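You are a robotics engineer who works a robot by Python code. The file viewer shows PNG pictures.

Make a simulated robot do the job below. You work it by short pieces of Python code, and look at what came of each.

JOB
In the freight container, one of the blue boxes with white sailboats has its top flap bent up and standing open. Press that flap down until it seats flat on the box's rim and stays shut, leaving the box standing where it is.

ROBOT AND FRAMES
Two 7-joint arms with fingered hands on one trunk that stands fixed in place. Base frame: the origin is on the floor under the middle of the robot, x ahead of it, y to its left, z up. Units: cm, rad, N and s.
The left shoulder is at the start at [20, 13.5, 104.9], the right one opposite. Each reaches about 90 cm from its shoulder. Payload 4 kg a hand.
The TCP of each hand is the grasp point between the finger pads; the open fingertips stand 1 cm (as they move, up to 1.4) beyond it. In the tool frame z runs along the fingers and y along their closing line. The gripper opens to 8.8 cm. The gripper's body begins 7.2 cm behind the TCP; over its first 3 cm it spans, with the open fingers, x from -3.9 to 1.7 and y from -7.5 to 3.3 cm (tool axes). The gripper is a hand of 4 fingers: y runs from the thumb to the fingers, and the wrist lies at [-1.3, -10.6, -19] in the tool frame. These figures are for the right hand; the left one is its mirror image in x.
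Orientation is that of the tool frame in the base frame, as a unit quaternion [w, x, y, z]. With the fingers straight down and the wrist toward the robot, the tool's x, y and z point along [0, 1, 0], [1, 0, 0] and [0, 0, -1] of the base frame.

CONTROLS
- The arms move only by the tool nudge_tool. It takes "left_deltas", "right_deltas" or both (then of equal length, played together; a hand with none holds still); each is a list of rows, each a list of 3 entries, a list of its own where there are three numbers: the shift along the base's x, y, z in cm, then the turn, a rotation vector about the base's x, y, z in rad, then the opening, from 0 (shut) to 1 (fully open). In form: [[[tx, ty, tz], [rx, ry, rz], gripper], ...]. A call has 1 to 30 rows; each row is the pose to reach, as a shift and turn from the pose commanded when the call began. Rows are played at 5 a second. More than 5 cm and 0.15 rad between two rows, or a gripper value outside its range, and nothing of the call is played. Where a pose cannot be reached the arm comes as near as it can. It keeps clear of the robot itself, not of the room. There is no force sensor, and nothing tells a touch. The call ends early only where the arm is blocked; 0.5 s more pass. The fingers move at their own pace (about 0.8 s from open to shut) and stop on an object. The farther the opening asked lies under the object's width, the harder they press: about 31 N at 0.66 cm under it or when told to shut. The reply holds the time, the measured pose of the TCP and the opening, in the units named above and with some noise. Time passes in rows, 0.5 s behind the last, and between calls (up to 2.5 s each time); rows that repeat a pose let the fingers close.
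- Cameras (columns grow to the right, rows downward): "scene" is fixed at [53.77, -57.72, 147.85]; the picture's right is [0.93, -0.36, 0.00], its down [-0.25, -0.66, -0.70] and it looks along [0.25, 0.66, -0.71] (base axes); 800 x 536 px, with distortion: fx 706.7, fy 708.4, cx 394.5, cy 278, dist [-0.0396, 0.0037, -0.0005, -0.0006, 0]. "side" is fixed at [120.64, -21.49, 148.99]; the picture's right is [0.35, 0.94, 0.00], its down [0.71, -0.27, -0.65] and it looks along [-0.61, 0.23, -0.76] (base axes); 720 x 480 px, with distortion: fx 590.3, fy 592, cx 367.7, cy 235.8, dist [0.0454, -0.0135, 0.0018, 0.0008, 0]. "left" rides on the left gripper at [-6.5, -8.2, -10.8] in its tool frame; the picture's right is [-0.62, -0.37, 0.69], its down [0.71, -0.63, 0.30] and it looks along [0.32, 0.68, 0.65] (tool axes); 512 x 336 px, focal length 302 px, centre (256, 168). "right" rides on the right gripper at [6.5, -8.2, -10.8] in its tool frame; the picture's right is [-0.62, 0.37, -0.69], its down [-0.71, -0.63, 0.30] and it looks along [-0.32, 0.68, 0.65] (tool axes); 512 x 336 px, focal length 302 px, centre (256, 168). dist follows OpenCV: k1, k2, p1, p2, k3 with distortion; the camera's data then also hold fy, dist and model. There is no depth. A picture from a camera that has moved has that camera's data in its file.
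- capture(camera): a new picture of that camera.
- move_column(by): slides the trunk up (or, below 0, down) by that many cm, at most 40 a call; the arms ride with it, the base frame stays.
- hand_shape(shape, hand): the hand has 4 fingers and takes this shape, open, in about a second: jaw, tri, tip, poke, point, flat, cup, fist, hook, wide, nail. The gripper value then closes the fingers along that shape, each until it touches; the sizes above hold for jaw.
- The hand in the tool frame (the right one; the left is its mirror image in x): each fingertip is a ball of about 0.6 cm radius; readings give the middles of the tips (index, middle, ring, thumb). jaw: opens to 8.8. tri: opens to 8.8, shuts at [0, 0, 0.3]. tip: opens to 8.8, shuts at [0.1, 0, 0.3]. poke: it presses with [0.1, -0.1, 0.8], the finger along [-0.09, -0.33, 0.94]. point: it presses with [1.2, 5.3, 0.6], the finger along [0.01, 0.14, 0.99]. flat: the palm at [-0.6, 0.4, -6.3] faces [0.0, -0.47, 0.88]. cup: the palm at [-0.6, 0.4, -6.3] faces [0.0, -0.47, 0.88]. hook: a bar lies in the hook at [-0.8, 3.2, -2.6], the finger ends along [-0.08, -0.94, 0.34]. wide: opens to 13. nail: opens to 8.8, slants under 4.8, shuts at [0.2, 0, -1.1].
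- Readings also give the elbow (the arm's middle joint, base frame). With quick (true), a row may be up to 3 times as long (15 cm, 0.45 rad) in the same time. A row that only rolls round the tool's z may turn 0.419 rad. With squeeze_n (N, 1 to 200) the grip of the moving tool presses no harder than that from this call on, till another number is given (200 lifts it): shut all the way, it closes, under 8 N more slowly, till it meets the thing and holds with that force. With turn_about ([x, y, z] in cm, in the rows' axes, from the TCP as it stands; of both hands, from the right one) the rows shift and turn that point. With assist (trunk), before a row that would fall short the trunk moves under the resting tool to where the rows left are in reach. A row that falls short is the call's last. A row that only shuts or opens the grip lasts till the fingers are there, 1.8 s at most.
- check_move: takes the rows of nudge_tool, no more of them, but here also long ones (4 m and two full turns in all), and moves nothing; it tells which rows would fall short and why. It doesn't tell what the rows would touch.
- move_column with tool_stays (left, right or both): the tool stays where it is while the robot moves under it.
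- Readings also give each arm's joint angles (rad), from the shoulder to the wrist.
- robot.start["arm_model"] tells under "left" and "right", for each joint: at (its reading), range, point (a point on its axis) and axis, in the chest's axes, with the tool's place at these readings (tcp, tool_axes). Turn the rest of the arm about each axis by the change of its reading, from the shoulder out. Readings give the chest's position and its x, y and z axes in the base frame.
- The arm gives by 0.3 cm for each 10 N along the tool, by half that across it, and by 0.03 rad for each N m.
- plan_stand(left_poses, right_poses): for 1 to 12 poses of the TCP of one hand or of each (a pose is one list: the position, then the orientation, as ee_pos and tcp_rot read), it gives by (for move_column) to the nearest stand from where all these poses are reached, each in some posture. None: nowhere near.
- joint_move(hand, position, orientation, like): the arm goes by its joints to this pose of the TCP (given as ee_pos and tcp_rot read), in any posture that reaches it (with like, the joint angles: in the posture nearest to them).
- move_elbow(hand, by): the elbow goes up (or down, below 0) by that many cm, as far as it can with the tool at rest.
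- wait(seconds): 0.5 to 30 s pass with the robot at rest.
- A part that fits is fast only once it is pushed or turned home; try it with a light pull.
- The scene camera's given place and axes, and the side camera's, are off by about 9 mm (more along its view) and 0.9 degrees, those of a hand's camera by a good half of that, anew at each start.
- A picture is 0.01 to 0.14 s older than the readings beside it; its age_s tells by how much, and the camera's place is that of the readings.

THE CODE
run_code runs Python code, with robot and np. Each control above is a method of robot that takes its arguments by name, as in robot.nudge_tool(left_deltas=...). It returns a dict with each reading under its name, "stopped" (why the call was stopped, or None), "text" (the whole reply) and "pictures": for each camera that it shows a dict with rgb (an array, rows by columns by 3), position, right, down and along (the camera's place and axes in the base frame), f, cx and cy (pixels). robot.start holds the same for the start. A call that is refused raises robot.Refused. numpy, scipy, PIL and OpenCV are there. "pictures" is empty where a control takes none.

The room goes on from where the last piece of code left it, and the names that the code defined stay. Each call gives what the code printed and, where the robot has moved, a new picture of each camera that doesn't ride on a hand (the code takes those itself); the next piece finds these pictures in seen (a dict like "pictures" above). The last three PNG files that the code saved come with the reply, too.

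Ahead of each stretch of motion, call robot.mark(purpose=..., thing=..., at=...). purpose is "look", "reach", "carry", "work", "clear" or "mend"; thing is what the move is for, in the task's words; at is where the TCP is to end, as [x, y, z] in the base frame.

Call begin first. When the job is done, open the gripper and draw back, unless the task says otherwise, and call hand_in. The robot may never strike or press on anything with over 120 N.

Request:
begin()

```text
The code runs in /workdir/runs/start0.
time: 0.0
left_ee_pos: [59.28, 15.56, 104.03]
left_tcp_rot: [-0.001, 0.707, 0.707, 0.0]
left_grip_width: 8.79
left_shape: jaw
left_fingertips: [[-0.54, 4.88, 0.24], [0.93, 5.04, 0.26], [2.29, 5.0, -0.03], [-0.02, -4.94, 0.07]]
left_joint angles: [-0.047, -0.049, -0.155, 2.327, 0.267, 0.229, -0.351]
left_elbow: [21.75, 13.98, 141.26]
right_ee_pos: [47.52, -27.03, 100.86]
right_tcp_rot: [0.0, 0.707, 0.707, -0.001]
right_grip_width: 8.75
right_shape: jaw
right_fingertips: [[0.51, 4.93, 0.18], [-0.87, 5.05, 0.38], [-2.32, 4.97, -0.02], [-0.02, -5.0, 0.11]]
right_joint angles: [0.431, -0.159, -0.267, 2.559, 1.045, 0.419, -1.614]
right_elbow: [17.65, -13.37, 141.02]
trunk travel left (down, up): [-50.4, 26.6]
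chest position: [20.19, -0.01, 104.93]
chest axes: [[1.0, -0.0002, -0.0011], [0.0002, 1.0, 0.0001], [0.0011, -0.0001, 1.0]]
at 0 s; pictures: scene, side
```

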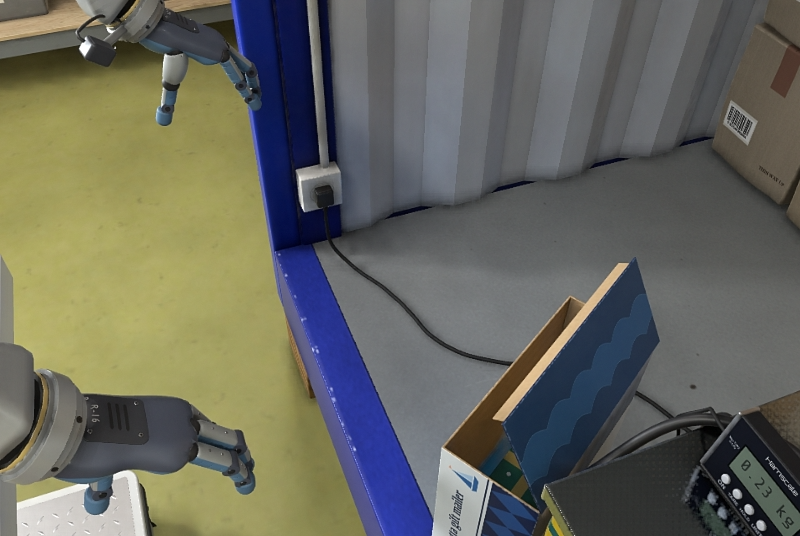

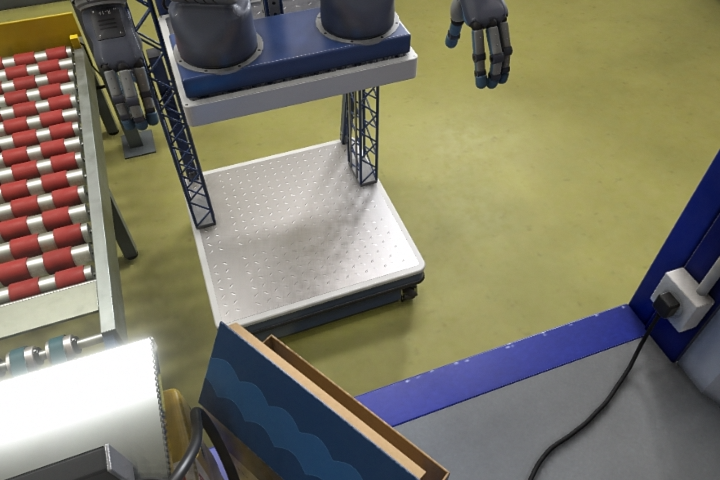

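```python
from PIL import Image
import cv2
print(robot.start.keys())
P={}
for c in ['scene','side','left','right']:
    r=robot.capture(camera=c)
    p=r['pictures'][c]; P[c]=p
    print(c,{k:v for k,v in p.items() if k!='rgb'})
    Image.fromarray(p['rgb']).save(f'{c}0.png')
Image.fromarray(P['left']['rgb']).resize((1024,672),Image.LANCZOS).save('l.png')
Image.fromarray(P['right']['rgb']).resize((1024,672),Image.LANCZOS).save('r.png')
Image.fromarray(P['scene']['rgb'][230:536,400:800]).resize((1200,918),Image.LANCZOS).save('s.png')
print(robot.start['arm_model'])
import os; print(os.getcwd())
```

```text
dict_keys(['stopped', 'text', 'time', 'left_ee_pos', 'left_tcp_rot', 'left_grip_width', 'left_shape', 'left_fingertips', 'left_joint angles', 'left_elbow', 'right_ee_pos', 'right_tcp_rot', 'right_grip_width', 'right_shape', 'right_fingertips', 'right_joint angles', 'right_elbow', 'trunk travel left (down, up)', 'chest position', 'chest axes', 'pictures', 'arm_model'])
scene {'position': array([ 53.77, -57.72, 147.85]), 'right': array([ 0.9337, -0.358 ,  0.    ]), 'down': array([-0.2546, -0.664 , -0.703 ]), 'along': array([ 0.2517,  0.6564, -0.7111]), 'f': 706.7, 'cx': 394.5, 'cy': 278.0, 'fy': 708.4, 'dist': array([-0.0396,  0.0037, -0.0005, -0.0006,  0.    ]), 'model': 'radial', 'age_s': 0.064}
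side {'position': array([120.64, -21.49, 148.99]), 'right': array([0.3506, 0.9365, 0.    ]), 'down': array([ 0.7117, -0.2665, -0.6499]), 'along': array([-0.6087,  0.2279, -0.76  ]), 'f': 590.3, 'cx': 367.7, 'cy': 235.8, 'fy': 592.0, 'dist': array([ 0.0454, -0.0135,  0.0018,  0.0008,  0.    ]), 'model': 'radial', 'age_s': 0.07}
left {'position': array([ 50.92,   8.75, 114.89]), 'right': array([-0.3703, -0.6191, -0.6924]), 'down': array([-0.6285,  0.716 , -0.304 ]), 'along': array([ 0.684 ,  0.3226, -0.6543]), 'f': 301.8, 'cx': 256.0, 'cy': 168.0, 'age_s': 0.037}
right {'position': array([ 39.19, -20.56, 111.69]), 'right': array([ 0.3686, -0.6195,  0.6931]), 'down': array([-0.6306, -0.7145, -0.3032]), 'along': array([ 0.683 , -0.3253, -0.654 ]), 'f': 301.8, 'cx': 256.0, 'cy': 168.0, 'age_s': 0.022}
{'left': {'at': [-0.0466, -0.04835, -0.15551, 2.3267, 0.26634, 0.22794, -0.35133], 'range': [[-2.16421, 2.16421], [-1.46608, 2.05949], [-2.56563, 2.56563], [0.03491, 2.56563], [-2.86234, 2.86234], [-2.00713, 2.00713], [-3.00197, 3.00197]], 'point': [[-0.09, 13.5, -14.95], [-0.11, 13.51, 0.05], [-0.64, 13.53, 10.85], [1.78, 13.99, 36.22], [11.91, 15.07, 32.4], [28.35, 16.75, 18.28], [32.56, 16.75, 12.69]], 'axis': [[-0.0011, 0.0001, 1.0], [0.0466, 0.9989, 0.0], [0.0494, -0.0023, -0.9988], [-0.1085, 0.9941, -0.0077], [-0.7564, -0.0776, 0.6495], [-0.2744, 0.939, -0.2074], [-0.6026, 0.0002, 0.798]], 'slides': [False, False, False, False, False, False, False], 'tcp': [38.96, 15.49, -0.69], 'tool_axes': [[0.0003, 1.0, 0.0], [1.0, -0.0003, 0.001], [0.001, 0.0, -1.0]]}, 'right': {'at': [0.43057, -0.15813, -0.26669, 2.55795, 1.04493, 0.41818, -1.61356], 'range': [[-2.16421, 2.16421], [-1.46608, 2.05949], [-2.56563, 2.56563], [0.03491, 2.56563], [-2.86234, 2.86234], [-2.00713, 2.00713], [-3.00197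, 3.00197]], 'point': [[-0.09, -13.5, -14.95], [-0.11, -13.49, 0.05], [-1.67, -12.78, 10.73], [-2.51, -13.48, 36.2], [5.02, -19.47, 31.12], [16.68, -28.29, 15.04], [20.9, -28.29, 9.45]], 'axis': [[0.0011, -0.0001, -1.0], [0.4174, 0.9087, 0.0004], [-0.1441, 0.0658, 0.9874], [0.639, 0.768, 0.0421], [0.5366, -0.4059, -0.7398], [0.7974, -0.0429, 0.6019], [0.6025, -0.0002, -0.7982]], 'slides': [False, False, False, False, False, False, False], 'tcp': [27.29, -27.03, -3.93], 'tool_axes': [[0.0002, 1.0, -0.0001], [1.0, -0.0002, 0.0008], [0.0008, -0.0001, -1.0]]}}
/workdir/runs/start0
at 0 s; pictures: l.png, r.png, s.png
```

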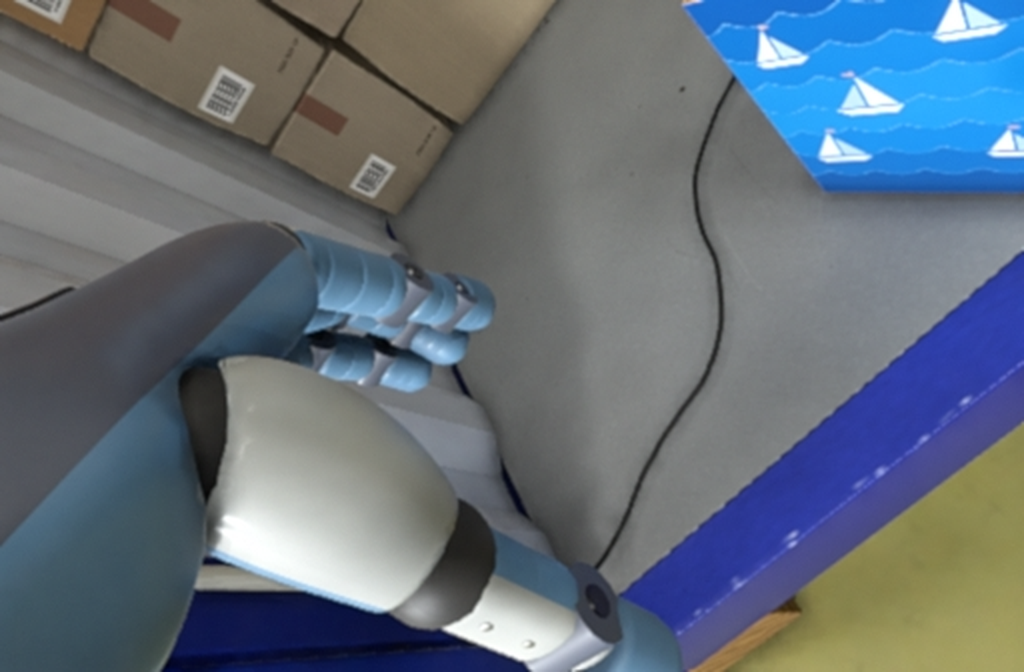

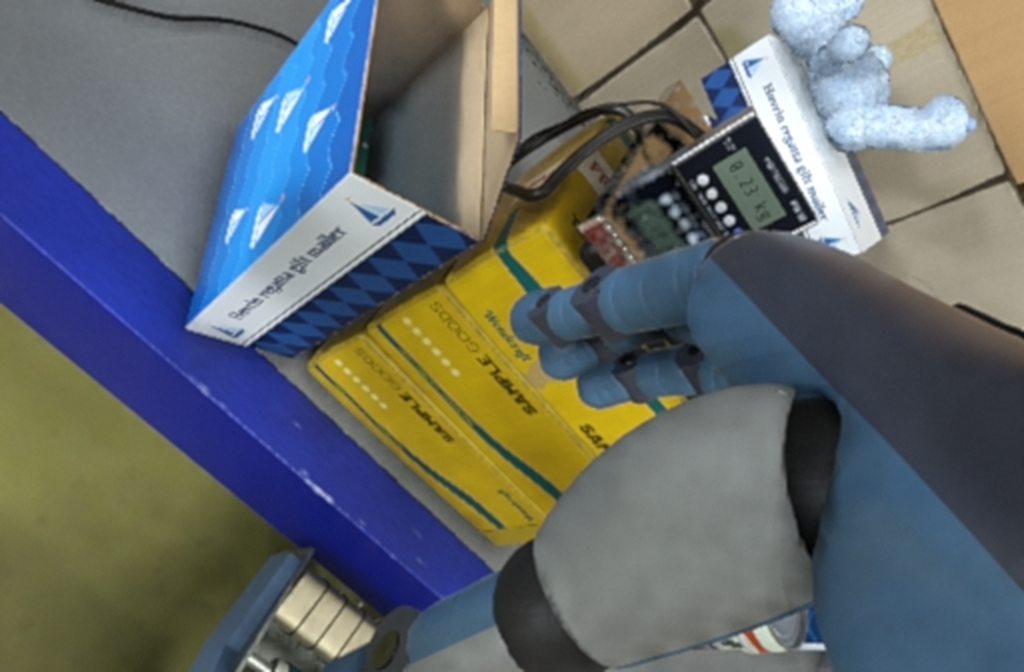

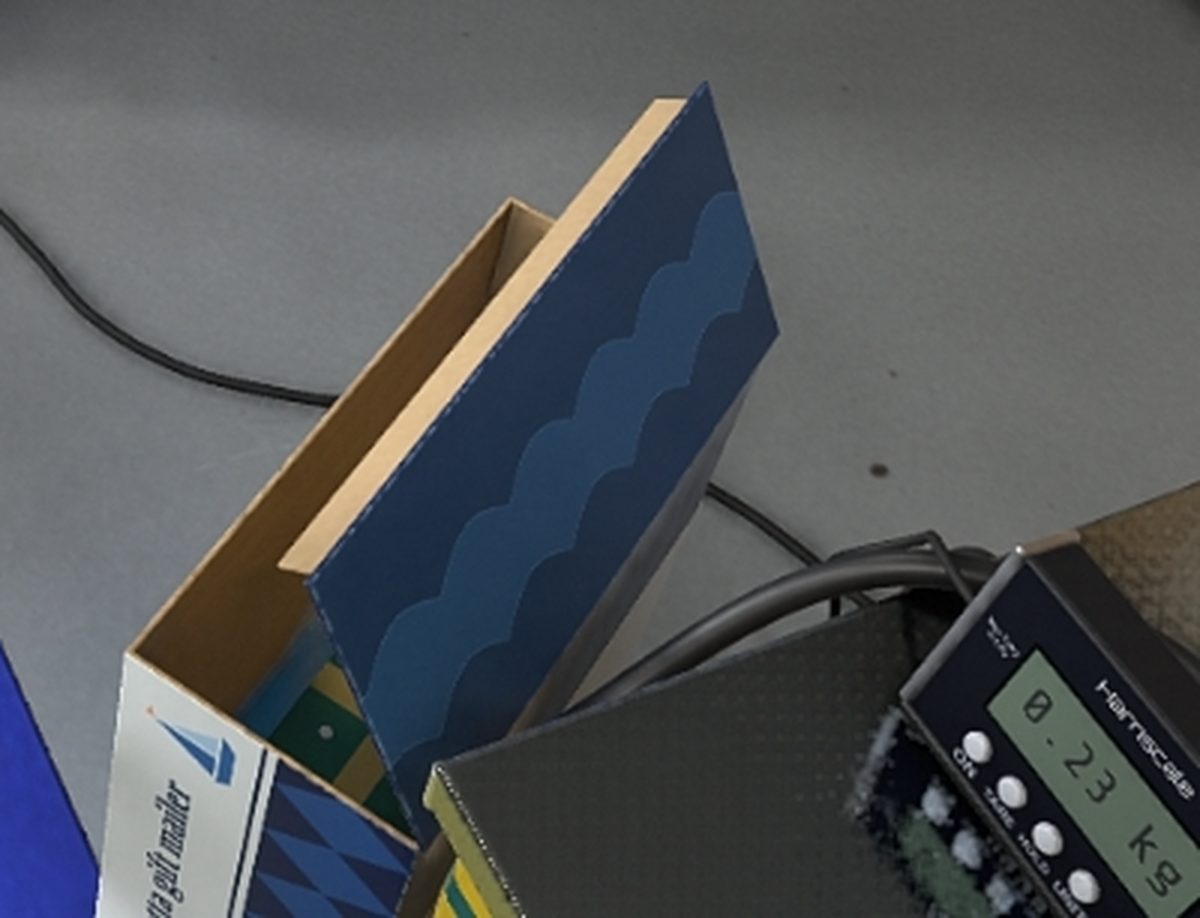

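```python
def crop(p,x0,y0,x1,y1,s,name,grid=20,gain=1.0):
    im=p['rgb'][y0:y1,x0:x1]
    im=cv2.resize(im,None,fx=s,fy=s,interpolation=cv2.INTER_CUBIC)
    im=np.clip(255*(im/255.)**(1/gain),0,255).astype(np.uint8).copy()
    for x in range((x0//grid+1)*grid,x1,grid):
        X=int((x-x0+0.5)*s); cv2.line(im,(X,0),(X,8),(255,0,0),1); cv2.putText(im,str(x),(X-12,20),0,0.4,(255,0,0),1)
    for y in range((y0//grid+1)*grid,y1,grid):
        Y=int((y-y0+0.5)*s); cv2.line(im,(0,Y),(8,Y),(255,0,0),1); cv2.putText(im,str(y),(10,Y+4),0,0.4,(255,0,0),1)
    Image.fromarray(im).save(name)
crop(P['side'],140,290,480,480,4,'a.png',gain=1.4)
crop(P['right'],70,0,330,200,5,'b.png',gain=1.2)
crop(P['scene'],420,380,620,536,6,'c.png',gain=1.4)
```

```text
at 0 s; pictures: a.png, b.png, c.png
```

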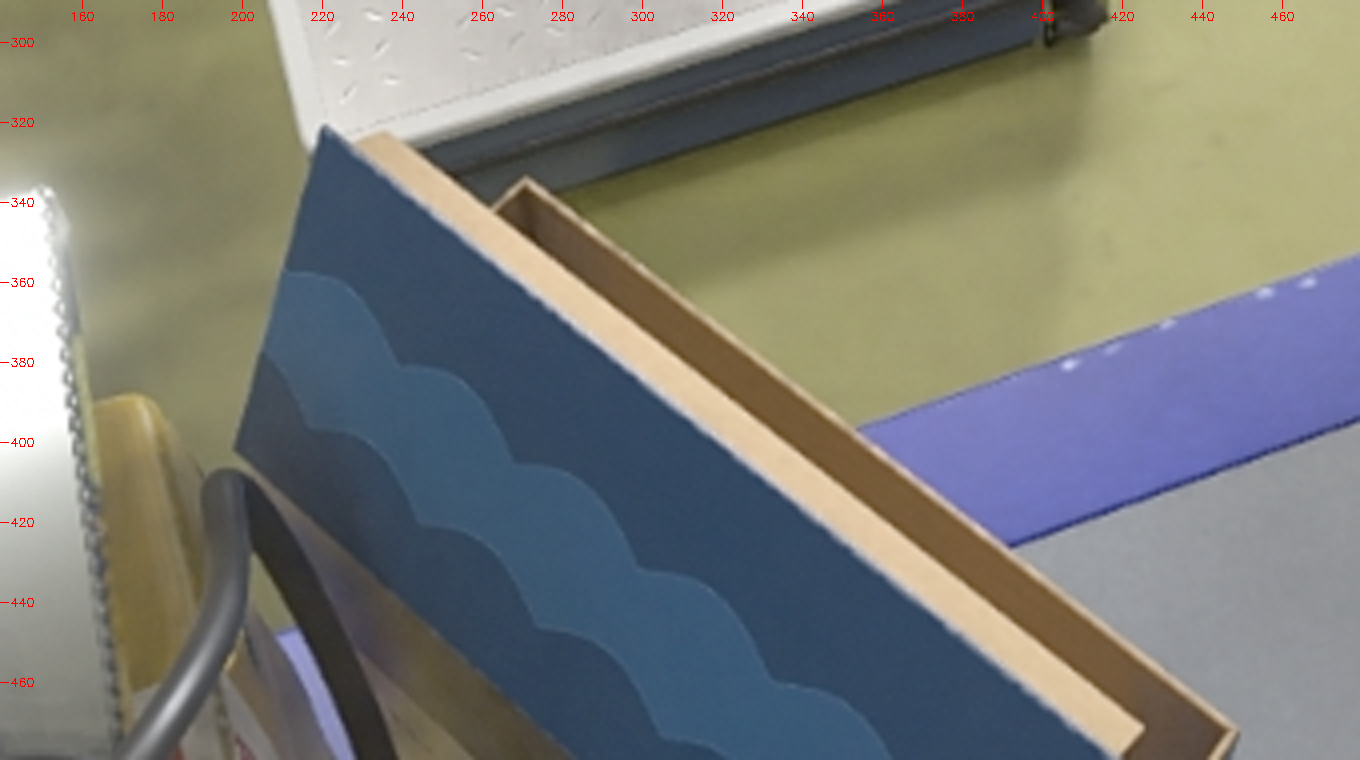

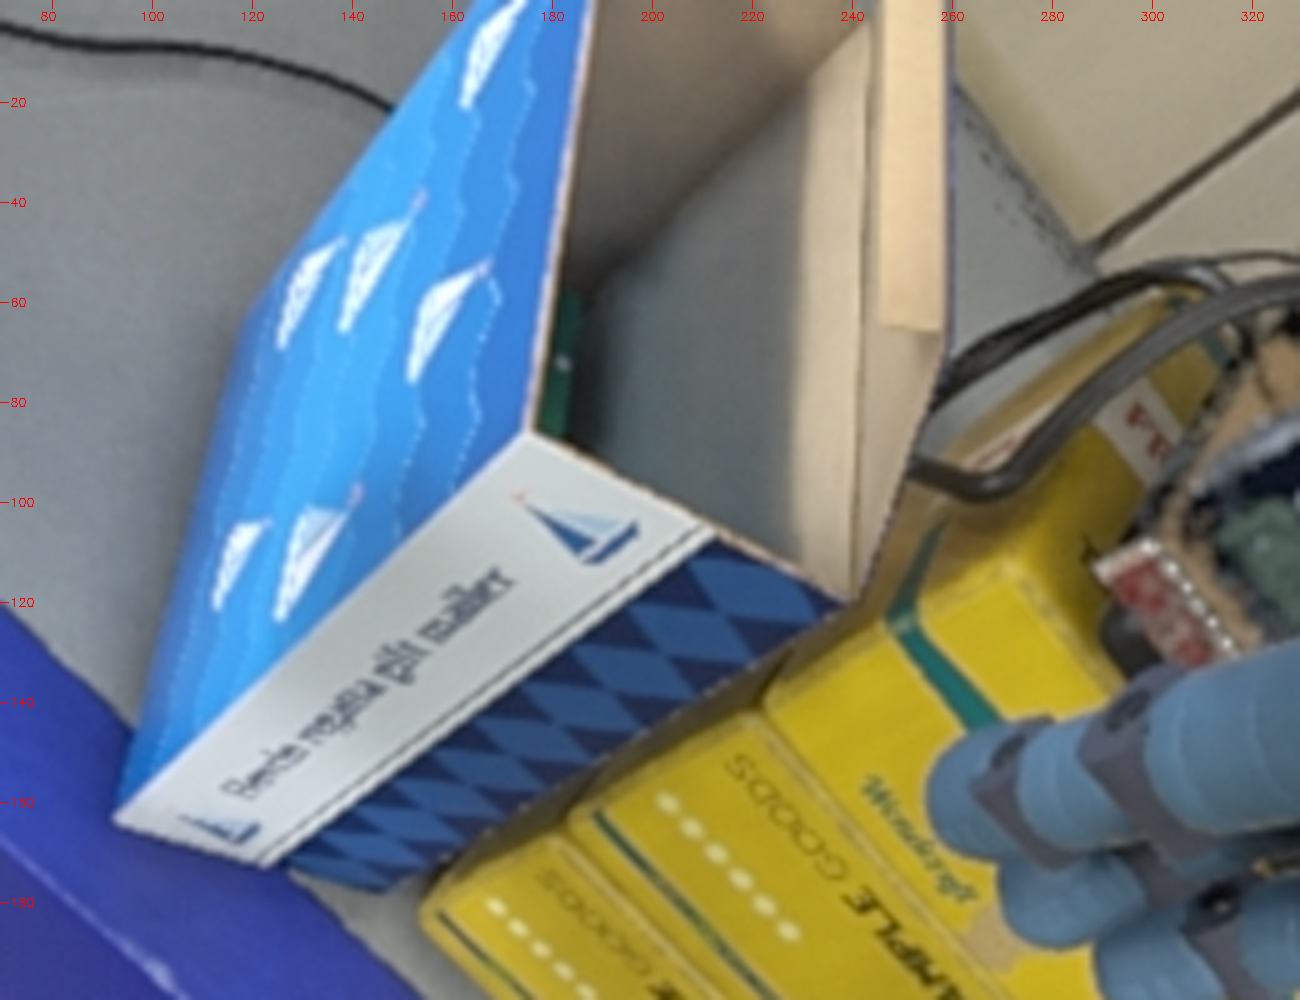

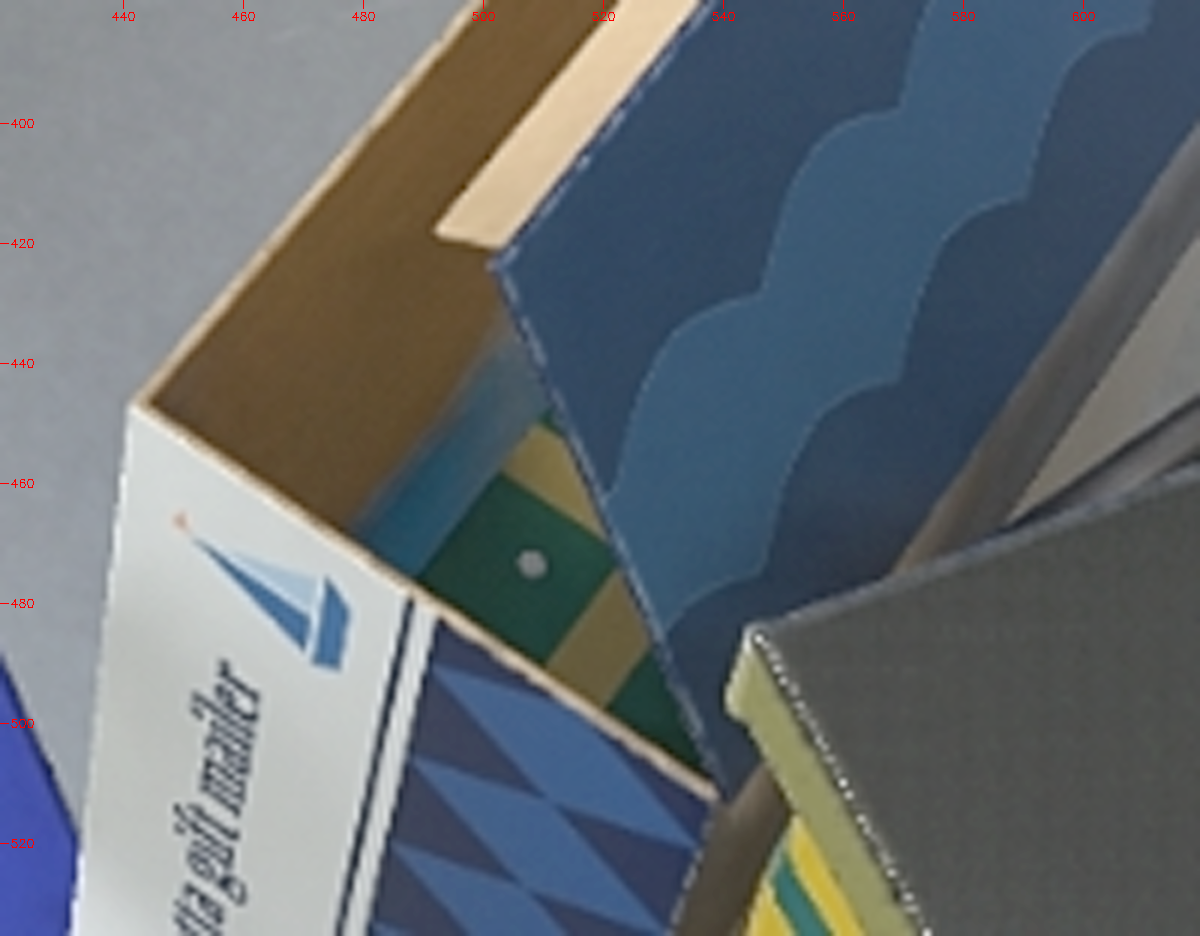

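```python
def ray(p,uv):
    K=np.array([[p['f'],0,p['cx']],[0,p.get('fy',p['f']),p['cy']],[0,0,1.]])
    d=np.array(p.get('dist',np.zeros(5)),float)
    xy=cv2.undistortPoints(np.array([[uv]],float),K,d)[0,0]
    v=xy[0]*np.array(p['right'])+xy[1]*np.array(p['down'])+np.array(p['along'])
    return np.array(p['position'],float),v/np.linalg.norm(v)
def proj(p,X):
    X=np.atleast_2d(np.array(X,float))
    K=np.array([[p['f'],0,p['cx']],[0,p.get('fy',p['f']),p['cy']],[0,0,1.]])
    d=np.array(p.get('dist',np.zeros(5)),float)
    R=np.array([p['right'],p['down'],p['along']])
    Y=(X-p['position'])@R.T
    return cv2.projectPoints(Y,np.zeros(3),np.zeros(3),K,d)[0][:,0]
def tri(obs):
    A=np.zeros((3,3));b=np.zeros(3);rs=[]
    for p,uv in obs:
        o,v=ray(p,uv);M=np.eye(3)-np.outer(v,v);A+=M;b+=M@o;rs.append((o,M))
    X=np.linalg.solve(A,b)
    return X,[round(float(np.linalg.norm(M@(X-o))),2) for o,M in rs]
def onz(p,uv,z):
    o,v=ray(p,uv);return o+v*(z-o[2])/v[2]
obs={'A':{'scene':(442,446.5),'side':(271.2,333.8),'right':(175.1,85.9)},
'B':{'scene':(540.2,513.3),'side':(198.3,401.5),'right':(240.9,119.7)},
'C':{'scene':(569.8,295.5),'side':(449.5,472.3)},
'E':{'scene':(502,423.3),'side':(220.7,320.7),'right':(258.9,68.5)},
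'lip':{'scene':(491.8,418),'side':(236,322),'right':(246,64.3)},
'Cb':{'left':(411,95.3),'right':(118.5,62.5)},
'scale':{'scene':(544.5,483.5),'side':(152,336),'right':(298.5,108)},
}
X={}
for k,o in obs.items():
    X[k],e=tri([(P[c],uv) for c,uv in o.items()]);print(k,X[k].round(2),e)
print('D',onz(P['scene'],(659.2,340.5),X['B'][2]))
print('F',onz(P['scene'],(634.8,256.8),X['E'][2]))
print('G',onz(P['right'],(92.5,164),X['Cb'][2]),onz(P['right'],(146.5,178),X['Cb'][2]))
```

```text
A [ 74.57 -18.93  76.13] [0.12, 0.06, 0.08]
B [ 81.14 -30.39  76.4 ] [0.19, 0.18, 0.17]
C [100.7   -3.57  76.27] [0.02, 0.02]
E [ 77.95 -24.74  87.73] [0.29, 0.19, 0.2]
lip [ 77.85 -23.11  86.45] [0.31, 0.23, 0.25]
Cb [100.17  -3.96  41.62] [1.05, 1.05]
scale [ 78.07 -32.67  89.05] [0.26, 0.36, 0.24]
D [107.44400948 -15.01232128  76.4020772 ]
F [104.17214358  -9.45455952  87.7323518 ]
G [ 72.78451253 -19.20823166  41.62233374] [ 79.62779073 -30.06587077  41.62233374]
at 0 s; pictures: none, as the robot has not moved
```

```python
crop(P['right'],230,0,512,170,4,'b.png',gain=1.3)
crop(P['side'],0,320,260,480,5,'a.png',gain=1.4)
crop(P['scene'],560,370,800,536,5,'c.png',gain=1.5)
print(tri([(P['scene'],(740,413)),(P['right'],(375,54))]))
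print(tri([(P['scene'],(700,461)),(P['right'],(336,81))]))
print(tri([(P['scene'],(740,413)),(P['side'],(107,446))]))
for uv in [(544.5,483.5),(700,430),(560,536)]: print(onz(P['scene'],uv,89.05))
```

```text
(array([ 93.6044868 , -36.34680616,  97.71089308]), [0.6, 0.6])
(array([ 92.14699023, -36.44639023,  90.38167908]), [0.34, 0.34])
(array([ 93.69214641, -36.25279739,  96.78718212]), [0.33, 0.33])
[ 77.9505676 -32.9360675  89.05     ]
[ 94.9186214  -33.47604961  89.05      ]
[ 76.74579099 -37.82374321  89.05      ]
at 0 s; pictures: b.png, a.png, c.png
```

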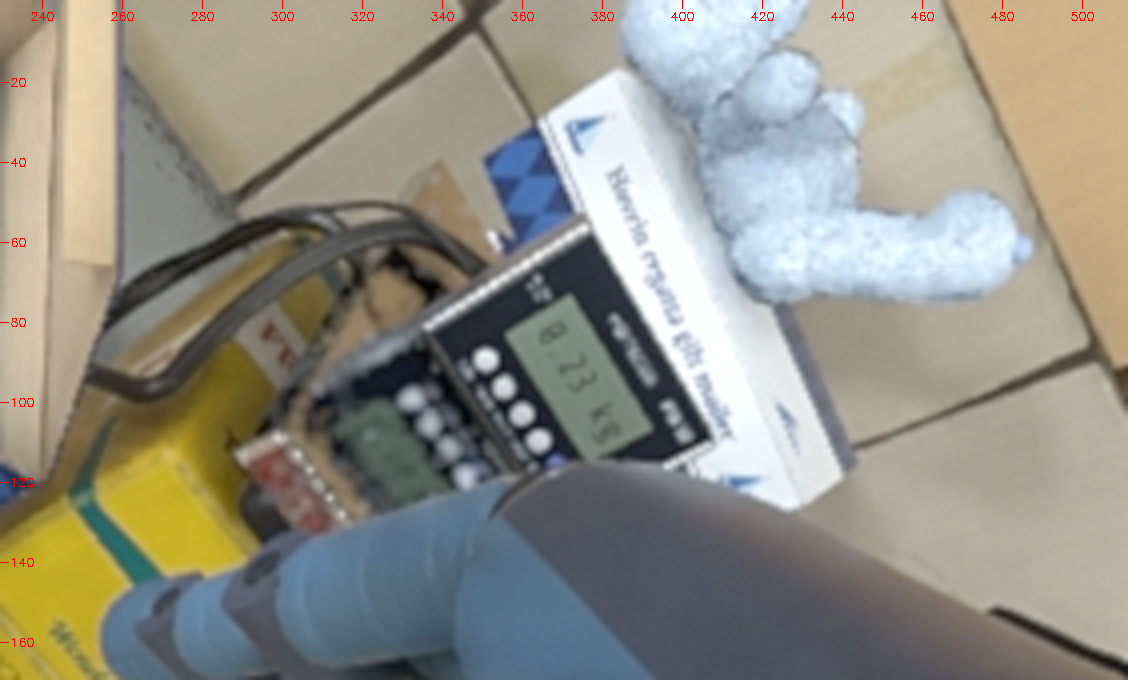

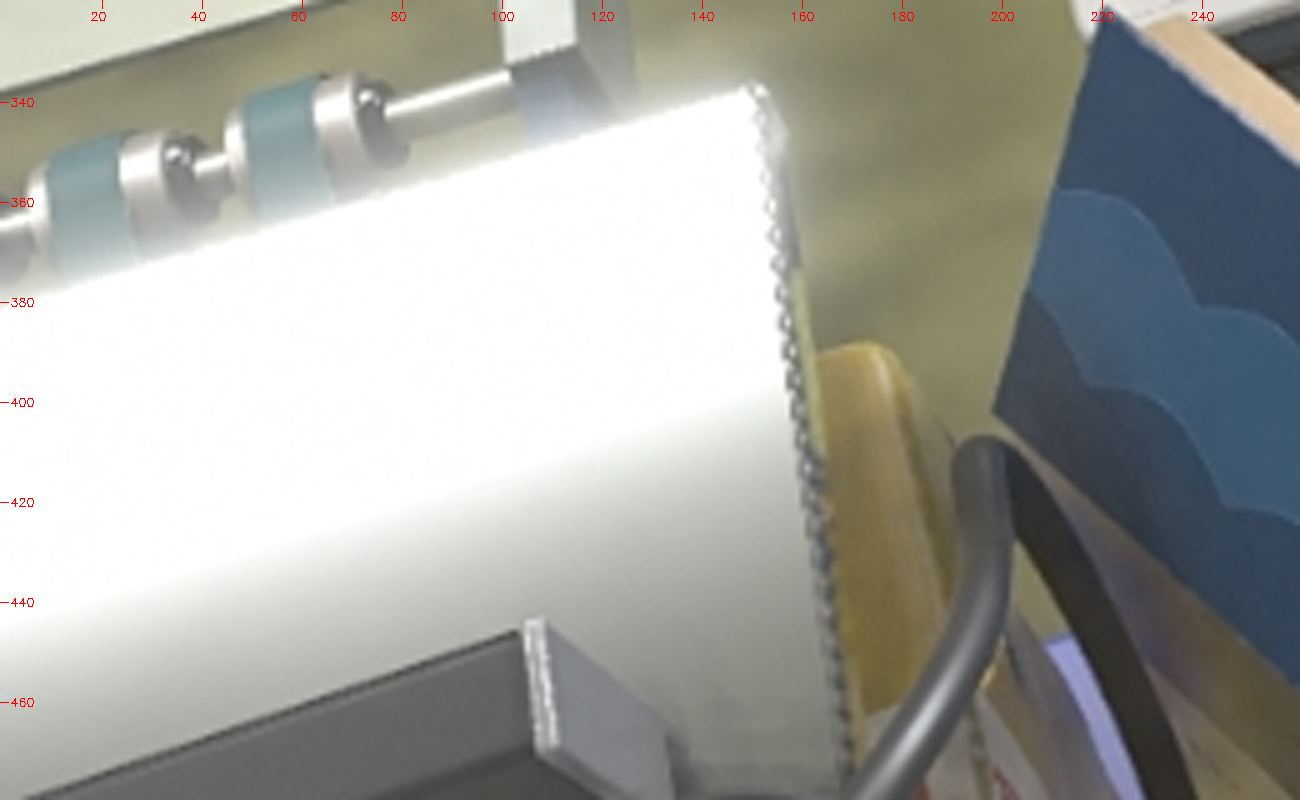

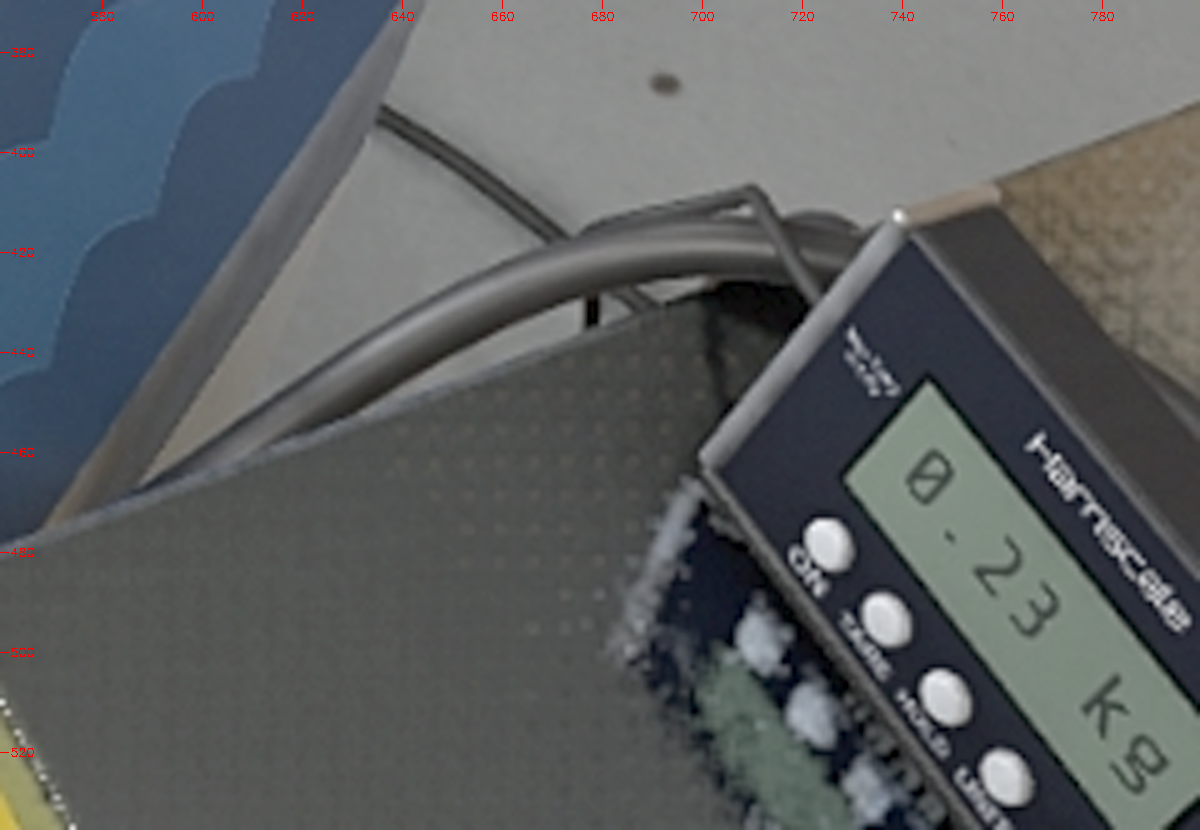

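```python
from scipy.spatial.transform import Rotation as Rot
from scipy.interpolate import CubicSpline
u=X['C']-X['A'];u[2]=0;L=np.linalg.norm(u);u/=L
n=np.array([-u[1],u[0],0]);ez=np.array([0,0,1.])
M=X['B']+u*L/2;M[2]=76.3
def box(p):
    d=np.array(p)-M;return np.array([d@u,d@n,d[2]])
def W(a,s,h): return M+a*u+s*n+h*ez
for k in 'ABCE':print(k,box(X[k]).round(2))
def q2R(q): return Rot.from_quat([q[1],q[2],q[3],q[0]])
R0=Rot.from_matrix(np.array([[0,1,0],[1,0,0],[0,0,-1.]]).T)
Rg=Rot.from_euler('z',25,degrees=True)*Rot.from_euler('y',-14,degrees=True)*R0
tipc=np.array([0.1,-0.1,0.25])
p0=np.array(robot.start['right_ee_pos'])
pre=W(0,3.4,11.6)-Rg.apply(tipc)
print(pre)
def bez(P,t):
    P=[np.array(p,float) for p in P]
    while len(P)>1:P=[(1-t)*a+t*b for a,b in zip(P[:-1],P[1:])]
    return P[0]
ctrl=[p0,p0+[20,1,0],pre+[-4,-3,13],pre]
ts=np.linspace(0,1,400);pts=np.array([bez(ctrl,t) for t in ts]);sl=np.r_[0,np.cumsum(np.linalg.norm(np.diff(pts,axis=0),axis=1))]
N=17
tt=np.linspace(0,1,N+1)[1:];ss=0.25*tt+0.75*(3*tt**2-2*tt**3)
rv=(Rg*R0.inv()).as_rotvec()
rows=[]
for s in ss:
    p=np.array([np.interp(s*sl[-1],sl,pts[:,i]) for i in range(3)])
    rows.append([(p-p0).tolist(),(rv*min(1,s/0.85)).tolist(),1.0]);print(p.round(1),box(p).round(1))
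print(robot.check_move(right_deltas=rows)['text'])
end=W(0,10.3,0)-Rg.apply(tipc)
print(robot.check_move(right_deltas=rows+[[(end-p0).tolist(),rv.tolist(),1.0]])['text'])
```

```text
A [-15.02  13.21  -0.17]
B [-15.16  -0.     0.1 ]
C [15.29 13.21 -0.03]
E [-15.04   6.48  11.43]
[ 92.55973436 -19.85008696  88.16676612]
[ 48.6 -27.  100.9] [-41.4  19.4  24.6]
[ 50.4 -26.9 100.9] [-39.8  18.6  24.6]
[ 52.8 -26.7 100.9] [-37.7  17.5  24.6]
[ 55.7 -26.5 100.8] [-35.1  16.2  24.5]
[ 59.1 -26.2 100.8] [-32.1  14.8  24.5]
[ 62.7 -25.9 100.7] [-28.8  13.2  24.4]
[ 66.5 -25.5 100.5] [-25.3  11.6  24.2]
[ 70.5 -25.  100.2] [-21.6  10.1  23.9]
[ 74.5 -24.4  99.7] [-17.9   8.5  23.4]
[ 78.4 -23.8  98.9] [-14.2   7.1  22.6]
[ 82.  -23.1  97.8] [-10.7   5.8  21.5]
[ 85.3 -22.4  96.4] [-7.5  4.7 20.1]
[ 88.1 -21.7  94.6] [-4.8  4.  18.3]
[ 90.1 -21.1  92.7] [-2.7  3.5 16.4]
[ 91.4 -20.5  90.8] [-1.3  3.3 14.5]
[ 92.2 -20.1  89.2] [-0.4  3.3 12.9]
[ 92.6 -19.9  88.2] [ 0.   3.3 11.9]
every row is in reach
right fingertips at the last pose, as now bent (base frame): [[96.6, -17.4, 89.2], [97.3, -18.6, 89.1], [97.8, -19.9, 89.4], [88.1, -21.9, 86.9]]
every row is in reach
right fingertips at the last pose, as now bent (base frame): [[93.1, -11.4, 77.6], [93.8, -12.6, 77.5], [94.3, -13.9, 77.8], [84.6, -15.9, 75.3]]
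at 0 s; pictures: scene, side
```

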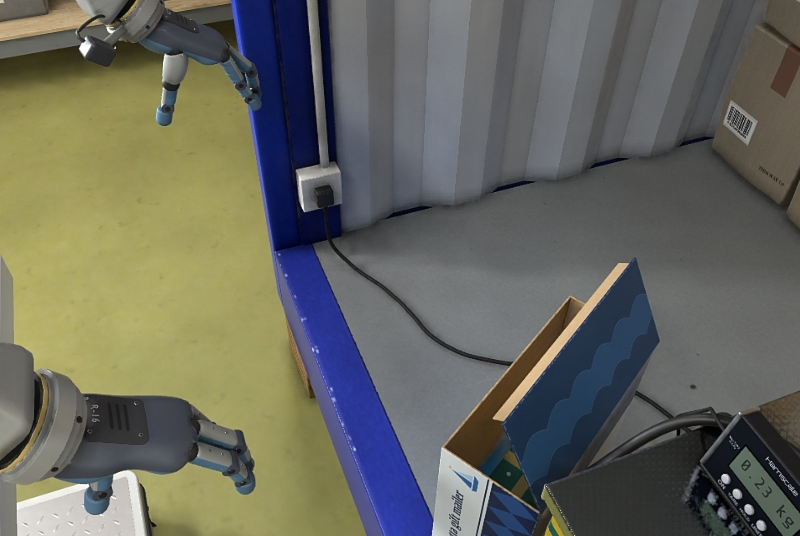

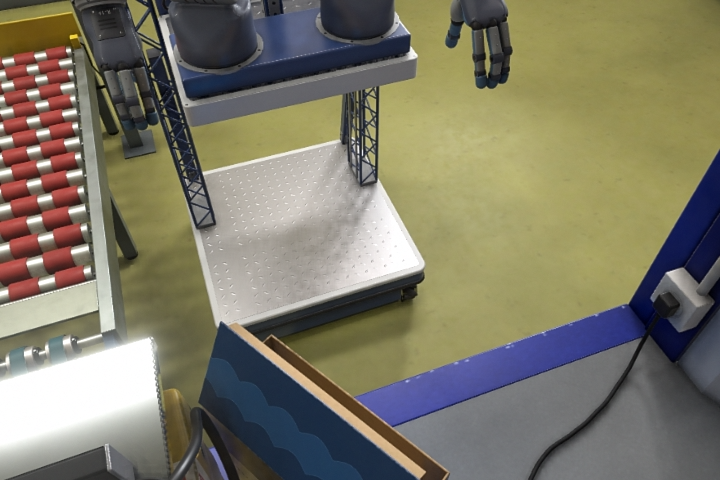

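```python
robot.mark(purpose="reach",thing="top flap of the blue sailboat box",at=pre.round(1).tolist())
r=robot.hand_shape(shape='poke',hand='right')
print(r['text'])
for t in r['right_fingertips']: print(box(pre+Rg.apply(t)).round(2))
```

```text
time: 1.6
left_ee_pos: [59.29, 15.6, 104.04]
left_tcp_rot: [-0.001, 0.707, 0.707, 0.0]
left_grip_width: 8.79
left_shape: jaw
left_fingertips: [[-0.54, 4.88, 0.24], [0.93, 5.04, 0.26], [2.29, 5.0, -0.03], [-0.02, -4.94, 0.07]]
left_joint angles: [-0.045, -0.047, -0.155, 2.325, 0.265, 0.23, -0.353]
left_elbow: [22.17, 14.05, 141.16]
right_ee_pos: [47.53, -26.99, 100.88]
right_tcp_rot: [0.0, 0.707, 0.707, -0.001]
right_grip_width: 0.0
right_shape: poke
right_fingertips: [[0.11, 0.61, 0.35], [-0.8, -0.2, -3.53], [-2.14, -0.58, -4.08], [0.96, 0.21, -3.15]]
right_joint angles: [0.431, -0.159, -0.265, 2.557, 1.04, 0.419, -1.607]
right_elbow: [17.65, -13.37, 141.02]
trunk travel left (down, up): [-50.4, 26.6]
chest position: [20.19, -0.01, 104.93]
chest axes: [[1.0, 0.0, -0.0011], [0.0, 1.0, 0.0001], [0.0011, -0.0001, 1.0]]
[ 0.71  3.34 11.67]
[-1.09  2.6  15.24]
[-1.72  1.31 15.69]
[-0.44  4.31 14.97]
at 2 s; pictures: scene, side
```

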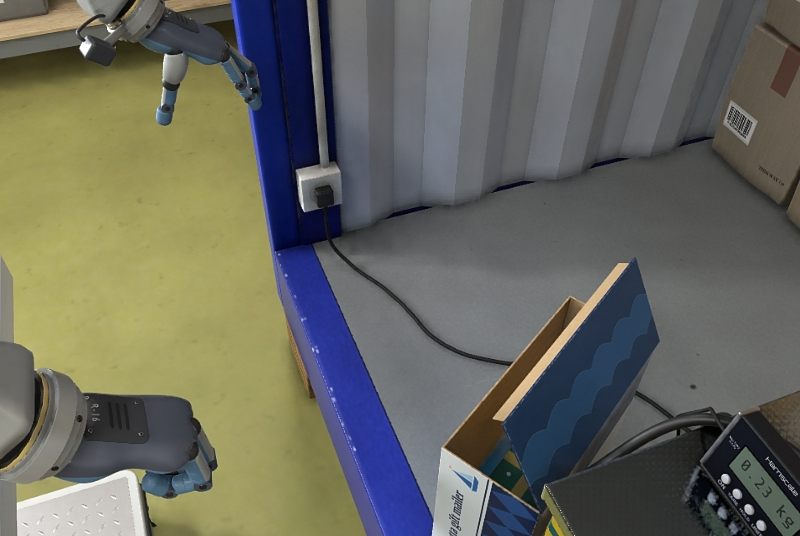

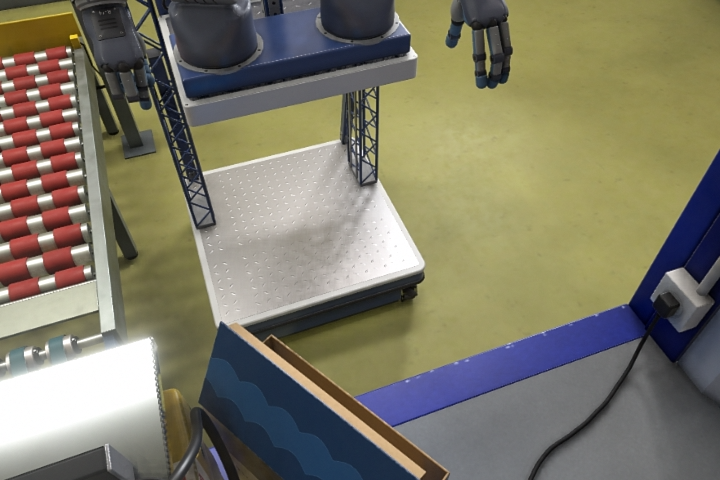

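```python
robot.mark(purpose="reach",thing="top flap of the blue sailboat box",at=pre.round(1).tolist())
r=robot.nudge_tool(right_deltas=rows)
cmd=pre.copy()
print(r['text'])
def tipw(r): return np.array(r['right_ee_pos'])+q2R(r['right_tcp_rot']).apply(r['right_fingertips'][0])
print(box(tipw(r)))
Q={c:robot.capture(camera=c)['pictures'][c] for c in ['scene','side','right']}
for c in Q: print(c,proj(Q[c],tipw(r)))
Image.fromarray(Q['right']['rgb']).resize((1024,672),Image.LANCZOS).save('r.png')
crop(Q['scene'],480,260,680,440,6,'c.png',gain=1.4)
crop(Q['side'],220,330,420,480,6,'a.png',gain=1.4)
```

```text
time: 6.1
left_ee_pos: [59.29, 15.58, 104.04]
left_tcp_rot: [-0.001, 0.707, 0.707, 0.0]
left_grip_width: 8.79
left_shape: jaw
left_fingertips: [[-0.54, 4.88, 0.24], [0.93, 5.04, 0.26], [2.29, 5.0, -0.03], [-0.02, -4.94, 0.07]]
left_joint angles: [-0.047, -0.049, -0.157, 2.328, 0.267, 0.229, -0.354]
left_elbow: [21.9, 14.03, 141.17]
right_ee_pos: [92.39, -20.0, 88.29]
right_tcp_rot: [0.065, 0.534, 0.837, 0.101]
right_grip_width: 0.0
right_shape: poke
right_fingertips: [[0.19, 0.04, 0.21], [-0.79, -0.44, -3.87], [-2.08, -0.57, -4.62], [0.54, -0.3, -3.36]]
right_joint angles: [0.201, 1.038, -0.052, 1.159, 1.311, 0.55, -1.691]
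right_elbow: [52.56, -20.17, 120.04]
right joints allow a turn about the tool's z of: [0.524, -0.698]
trunk travel left (down, up): [-50.4, 26.6]
chest position: [20.24, -0.01, 104.97]
chest axes: [[1.0, 0.0, -0.0016], [0.0, 1.0, 0.0001], [0.0016, -0.0001, 1.0]]
[-0.08860476  3.43412574 11.79541737]
scene [[599.65506429 341.91493786]]
side [[290.49159574 413.17298963]]
right [[242.7039621  220.79567975]]
at 6 s; pictures: scene, side, r.png, c.png, a.png
```

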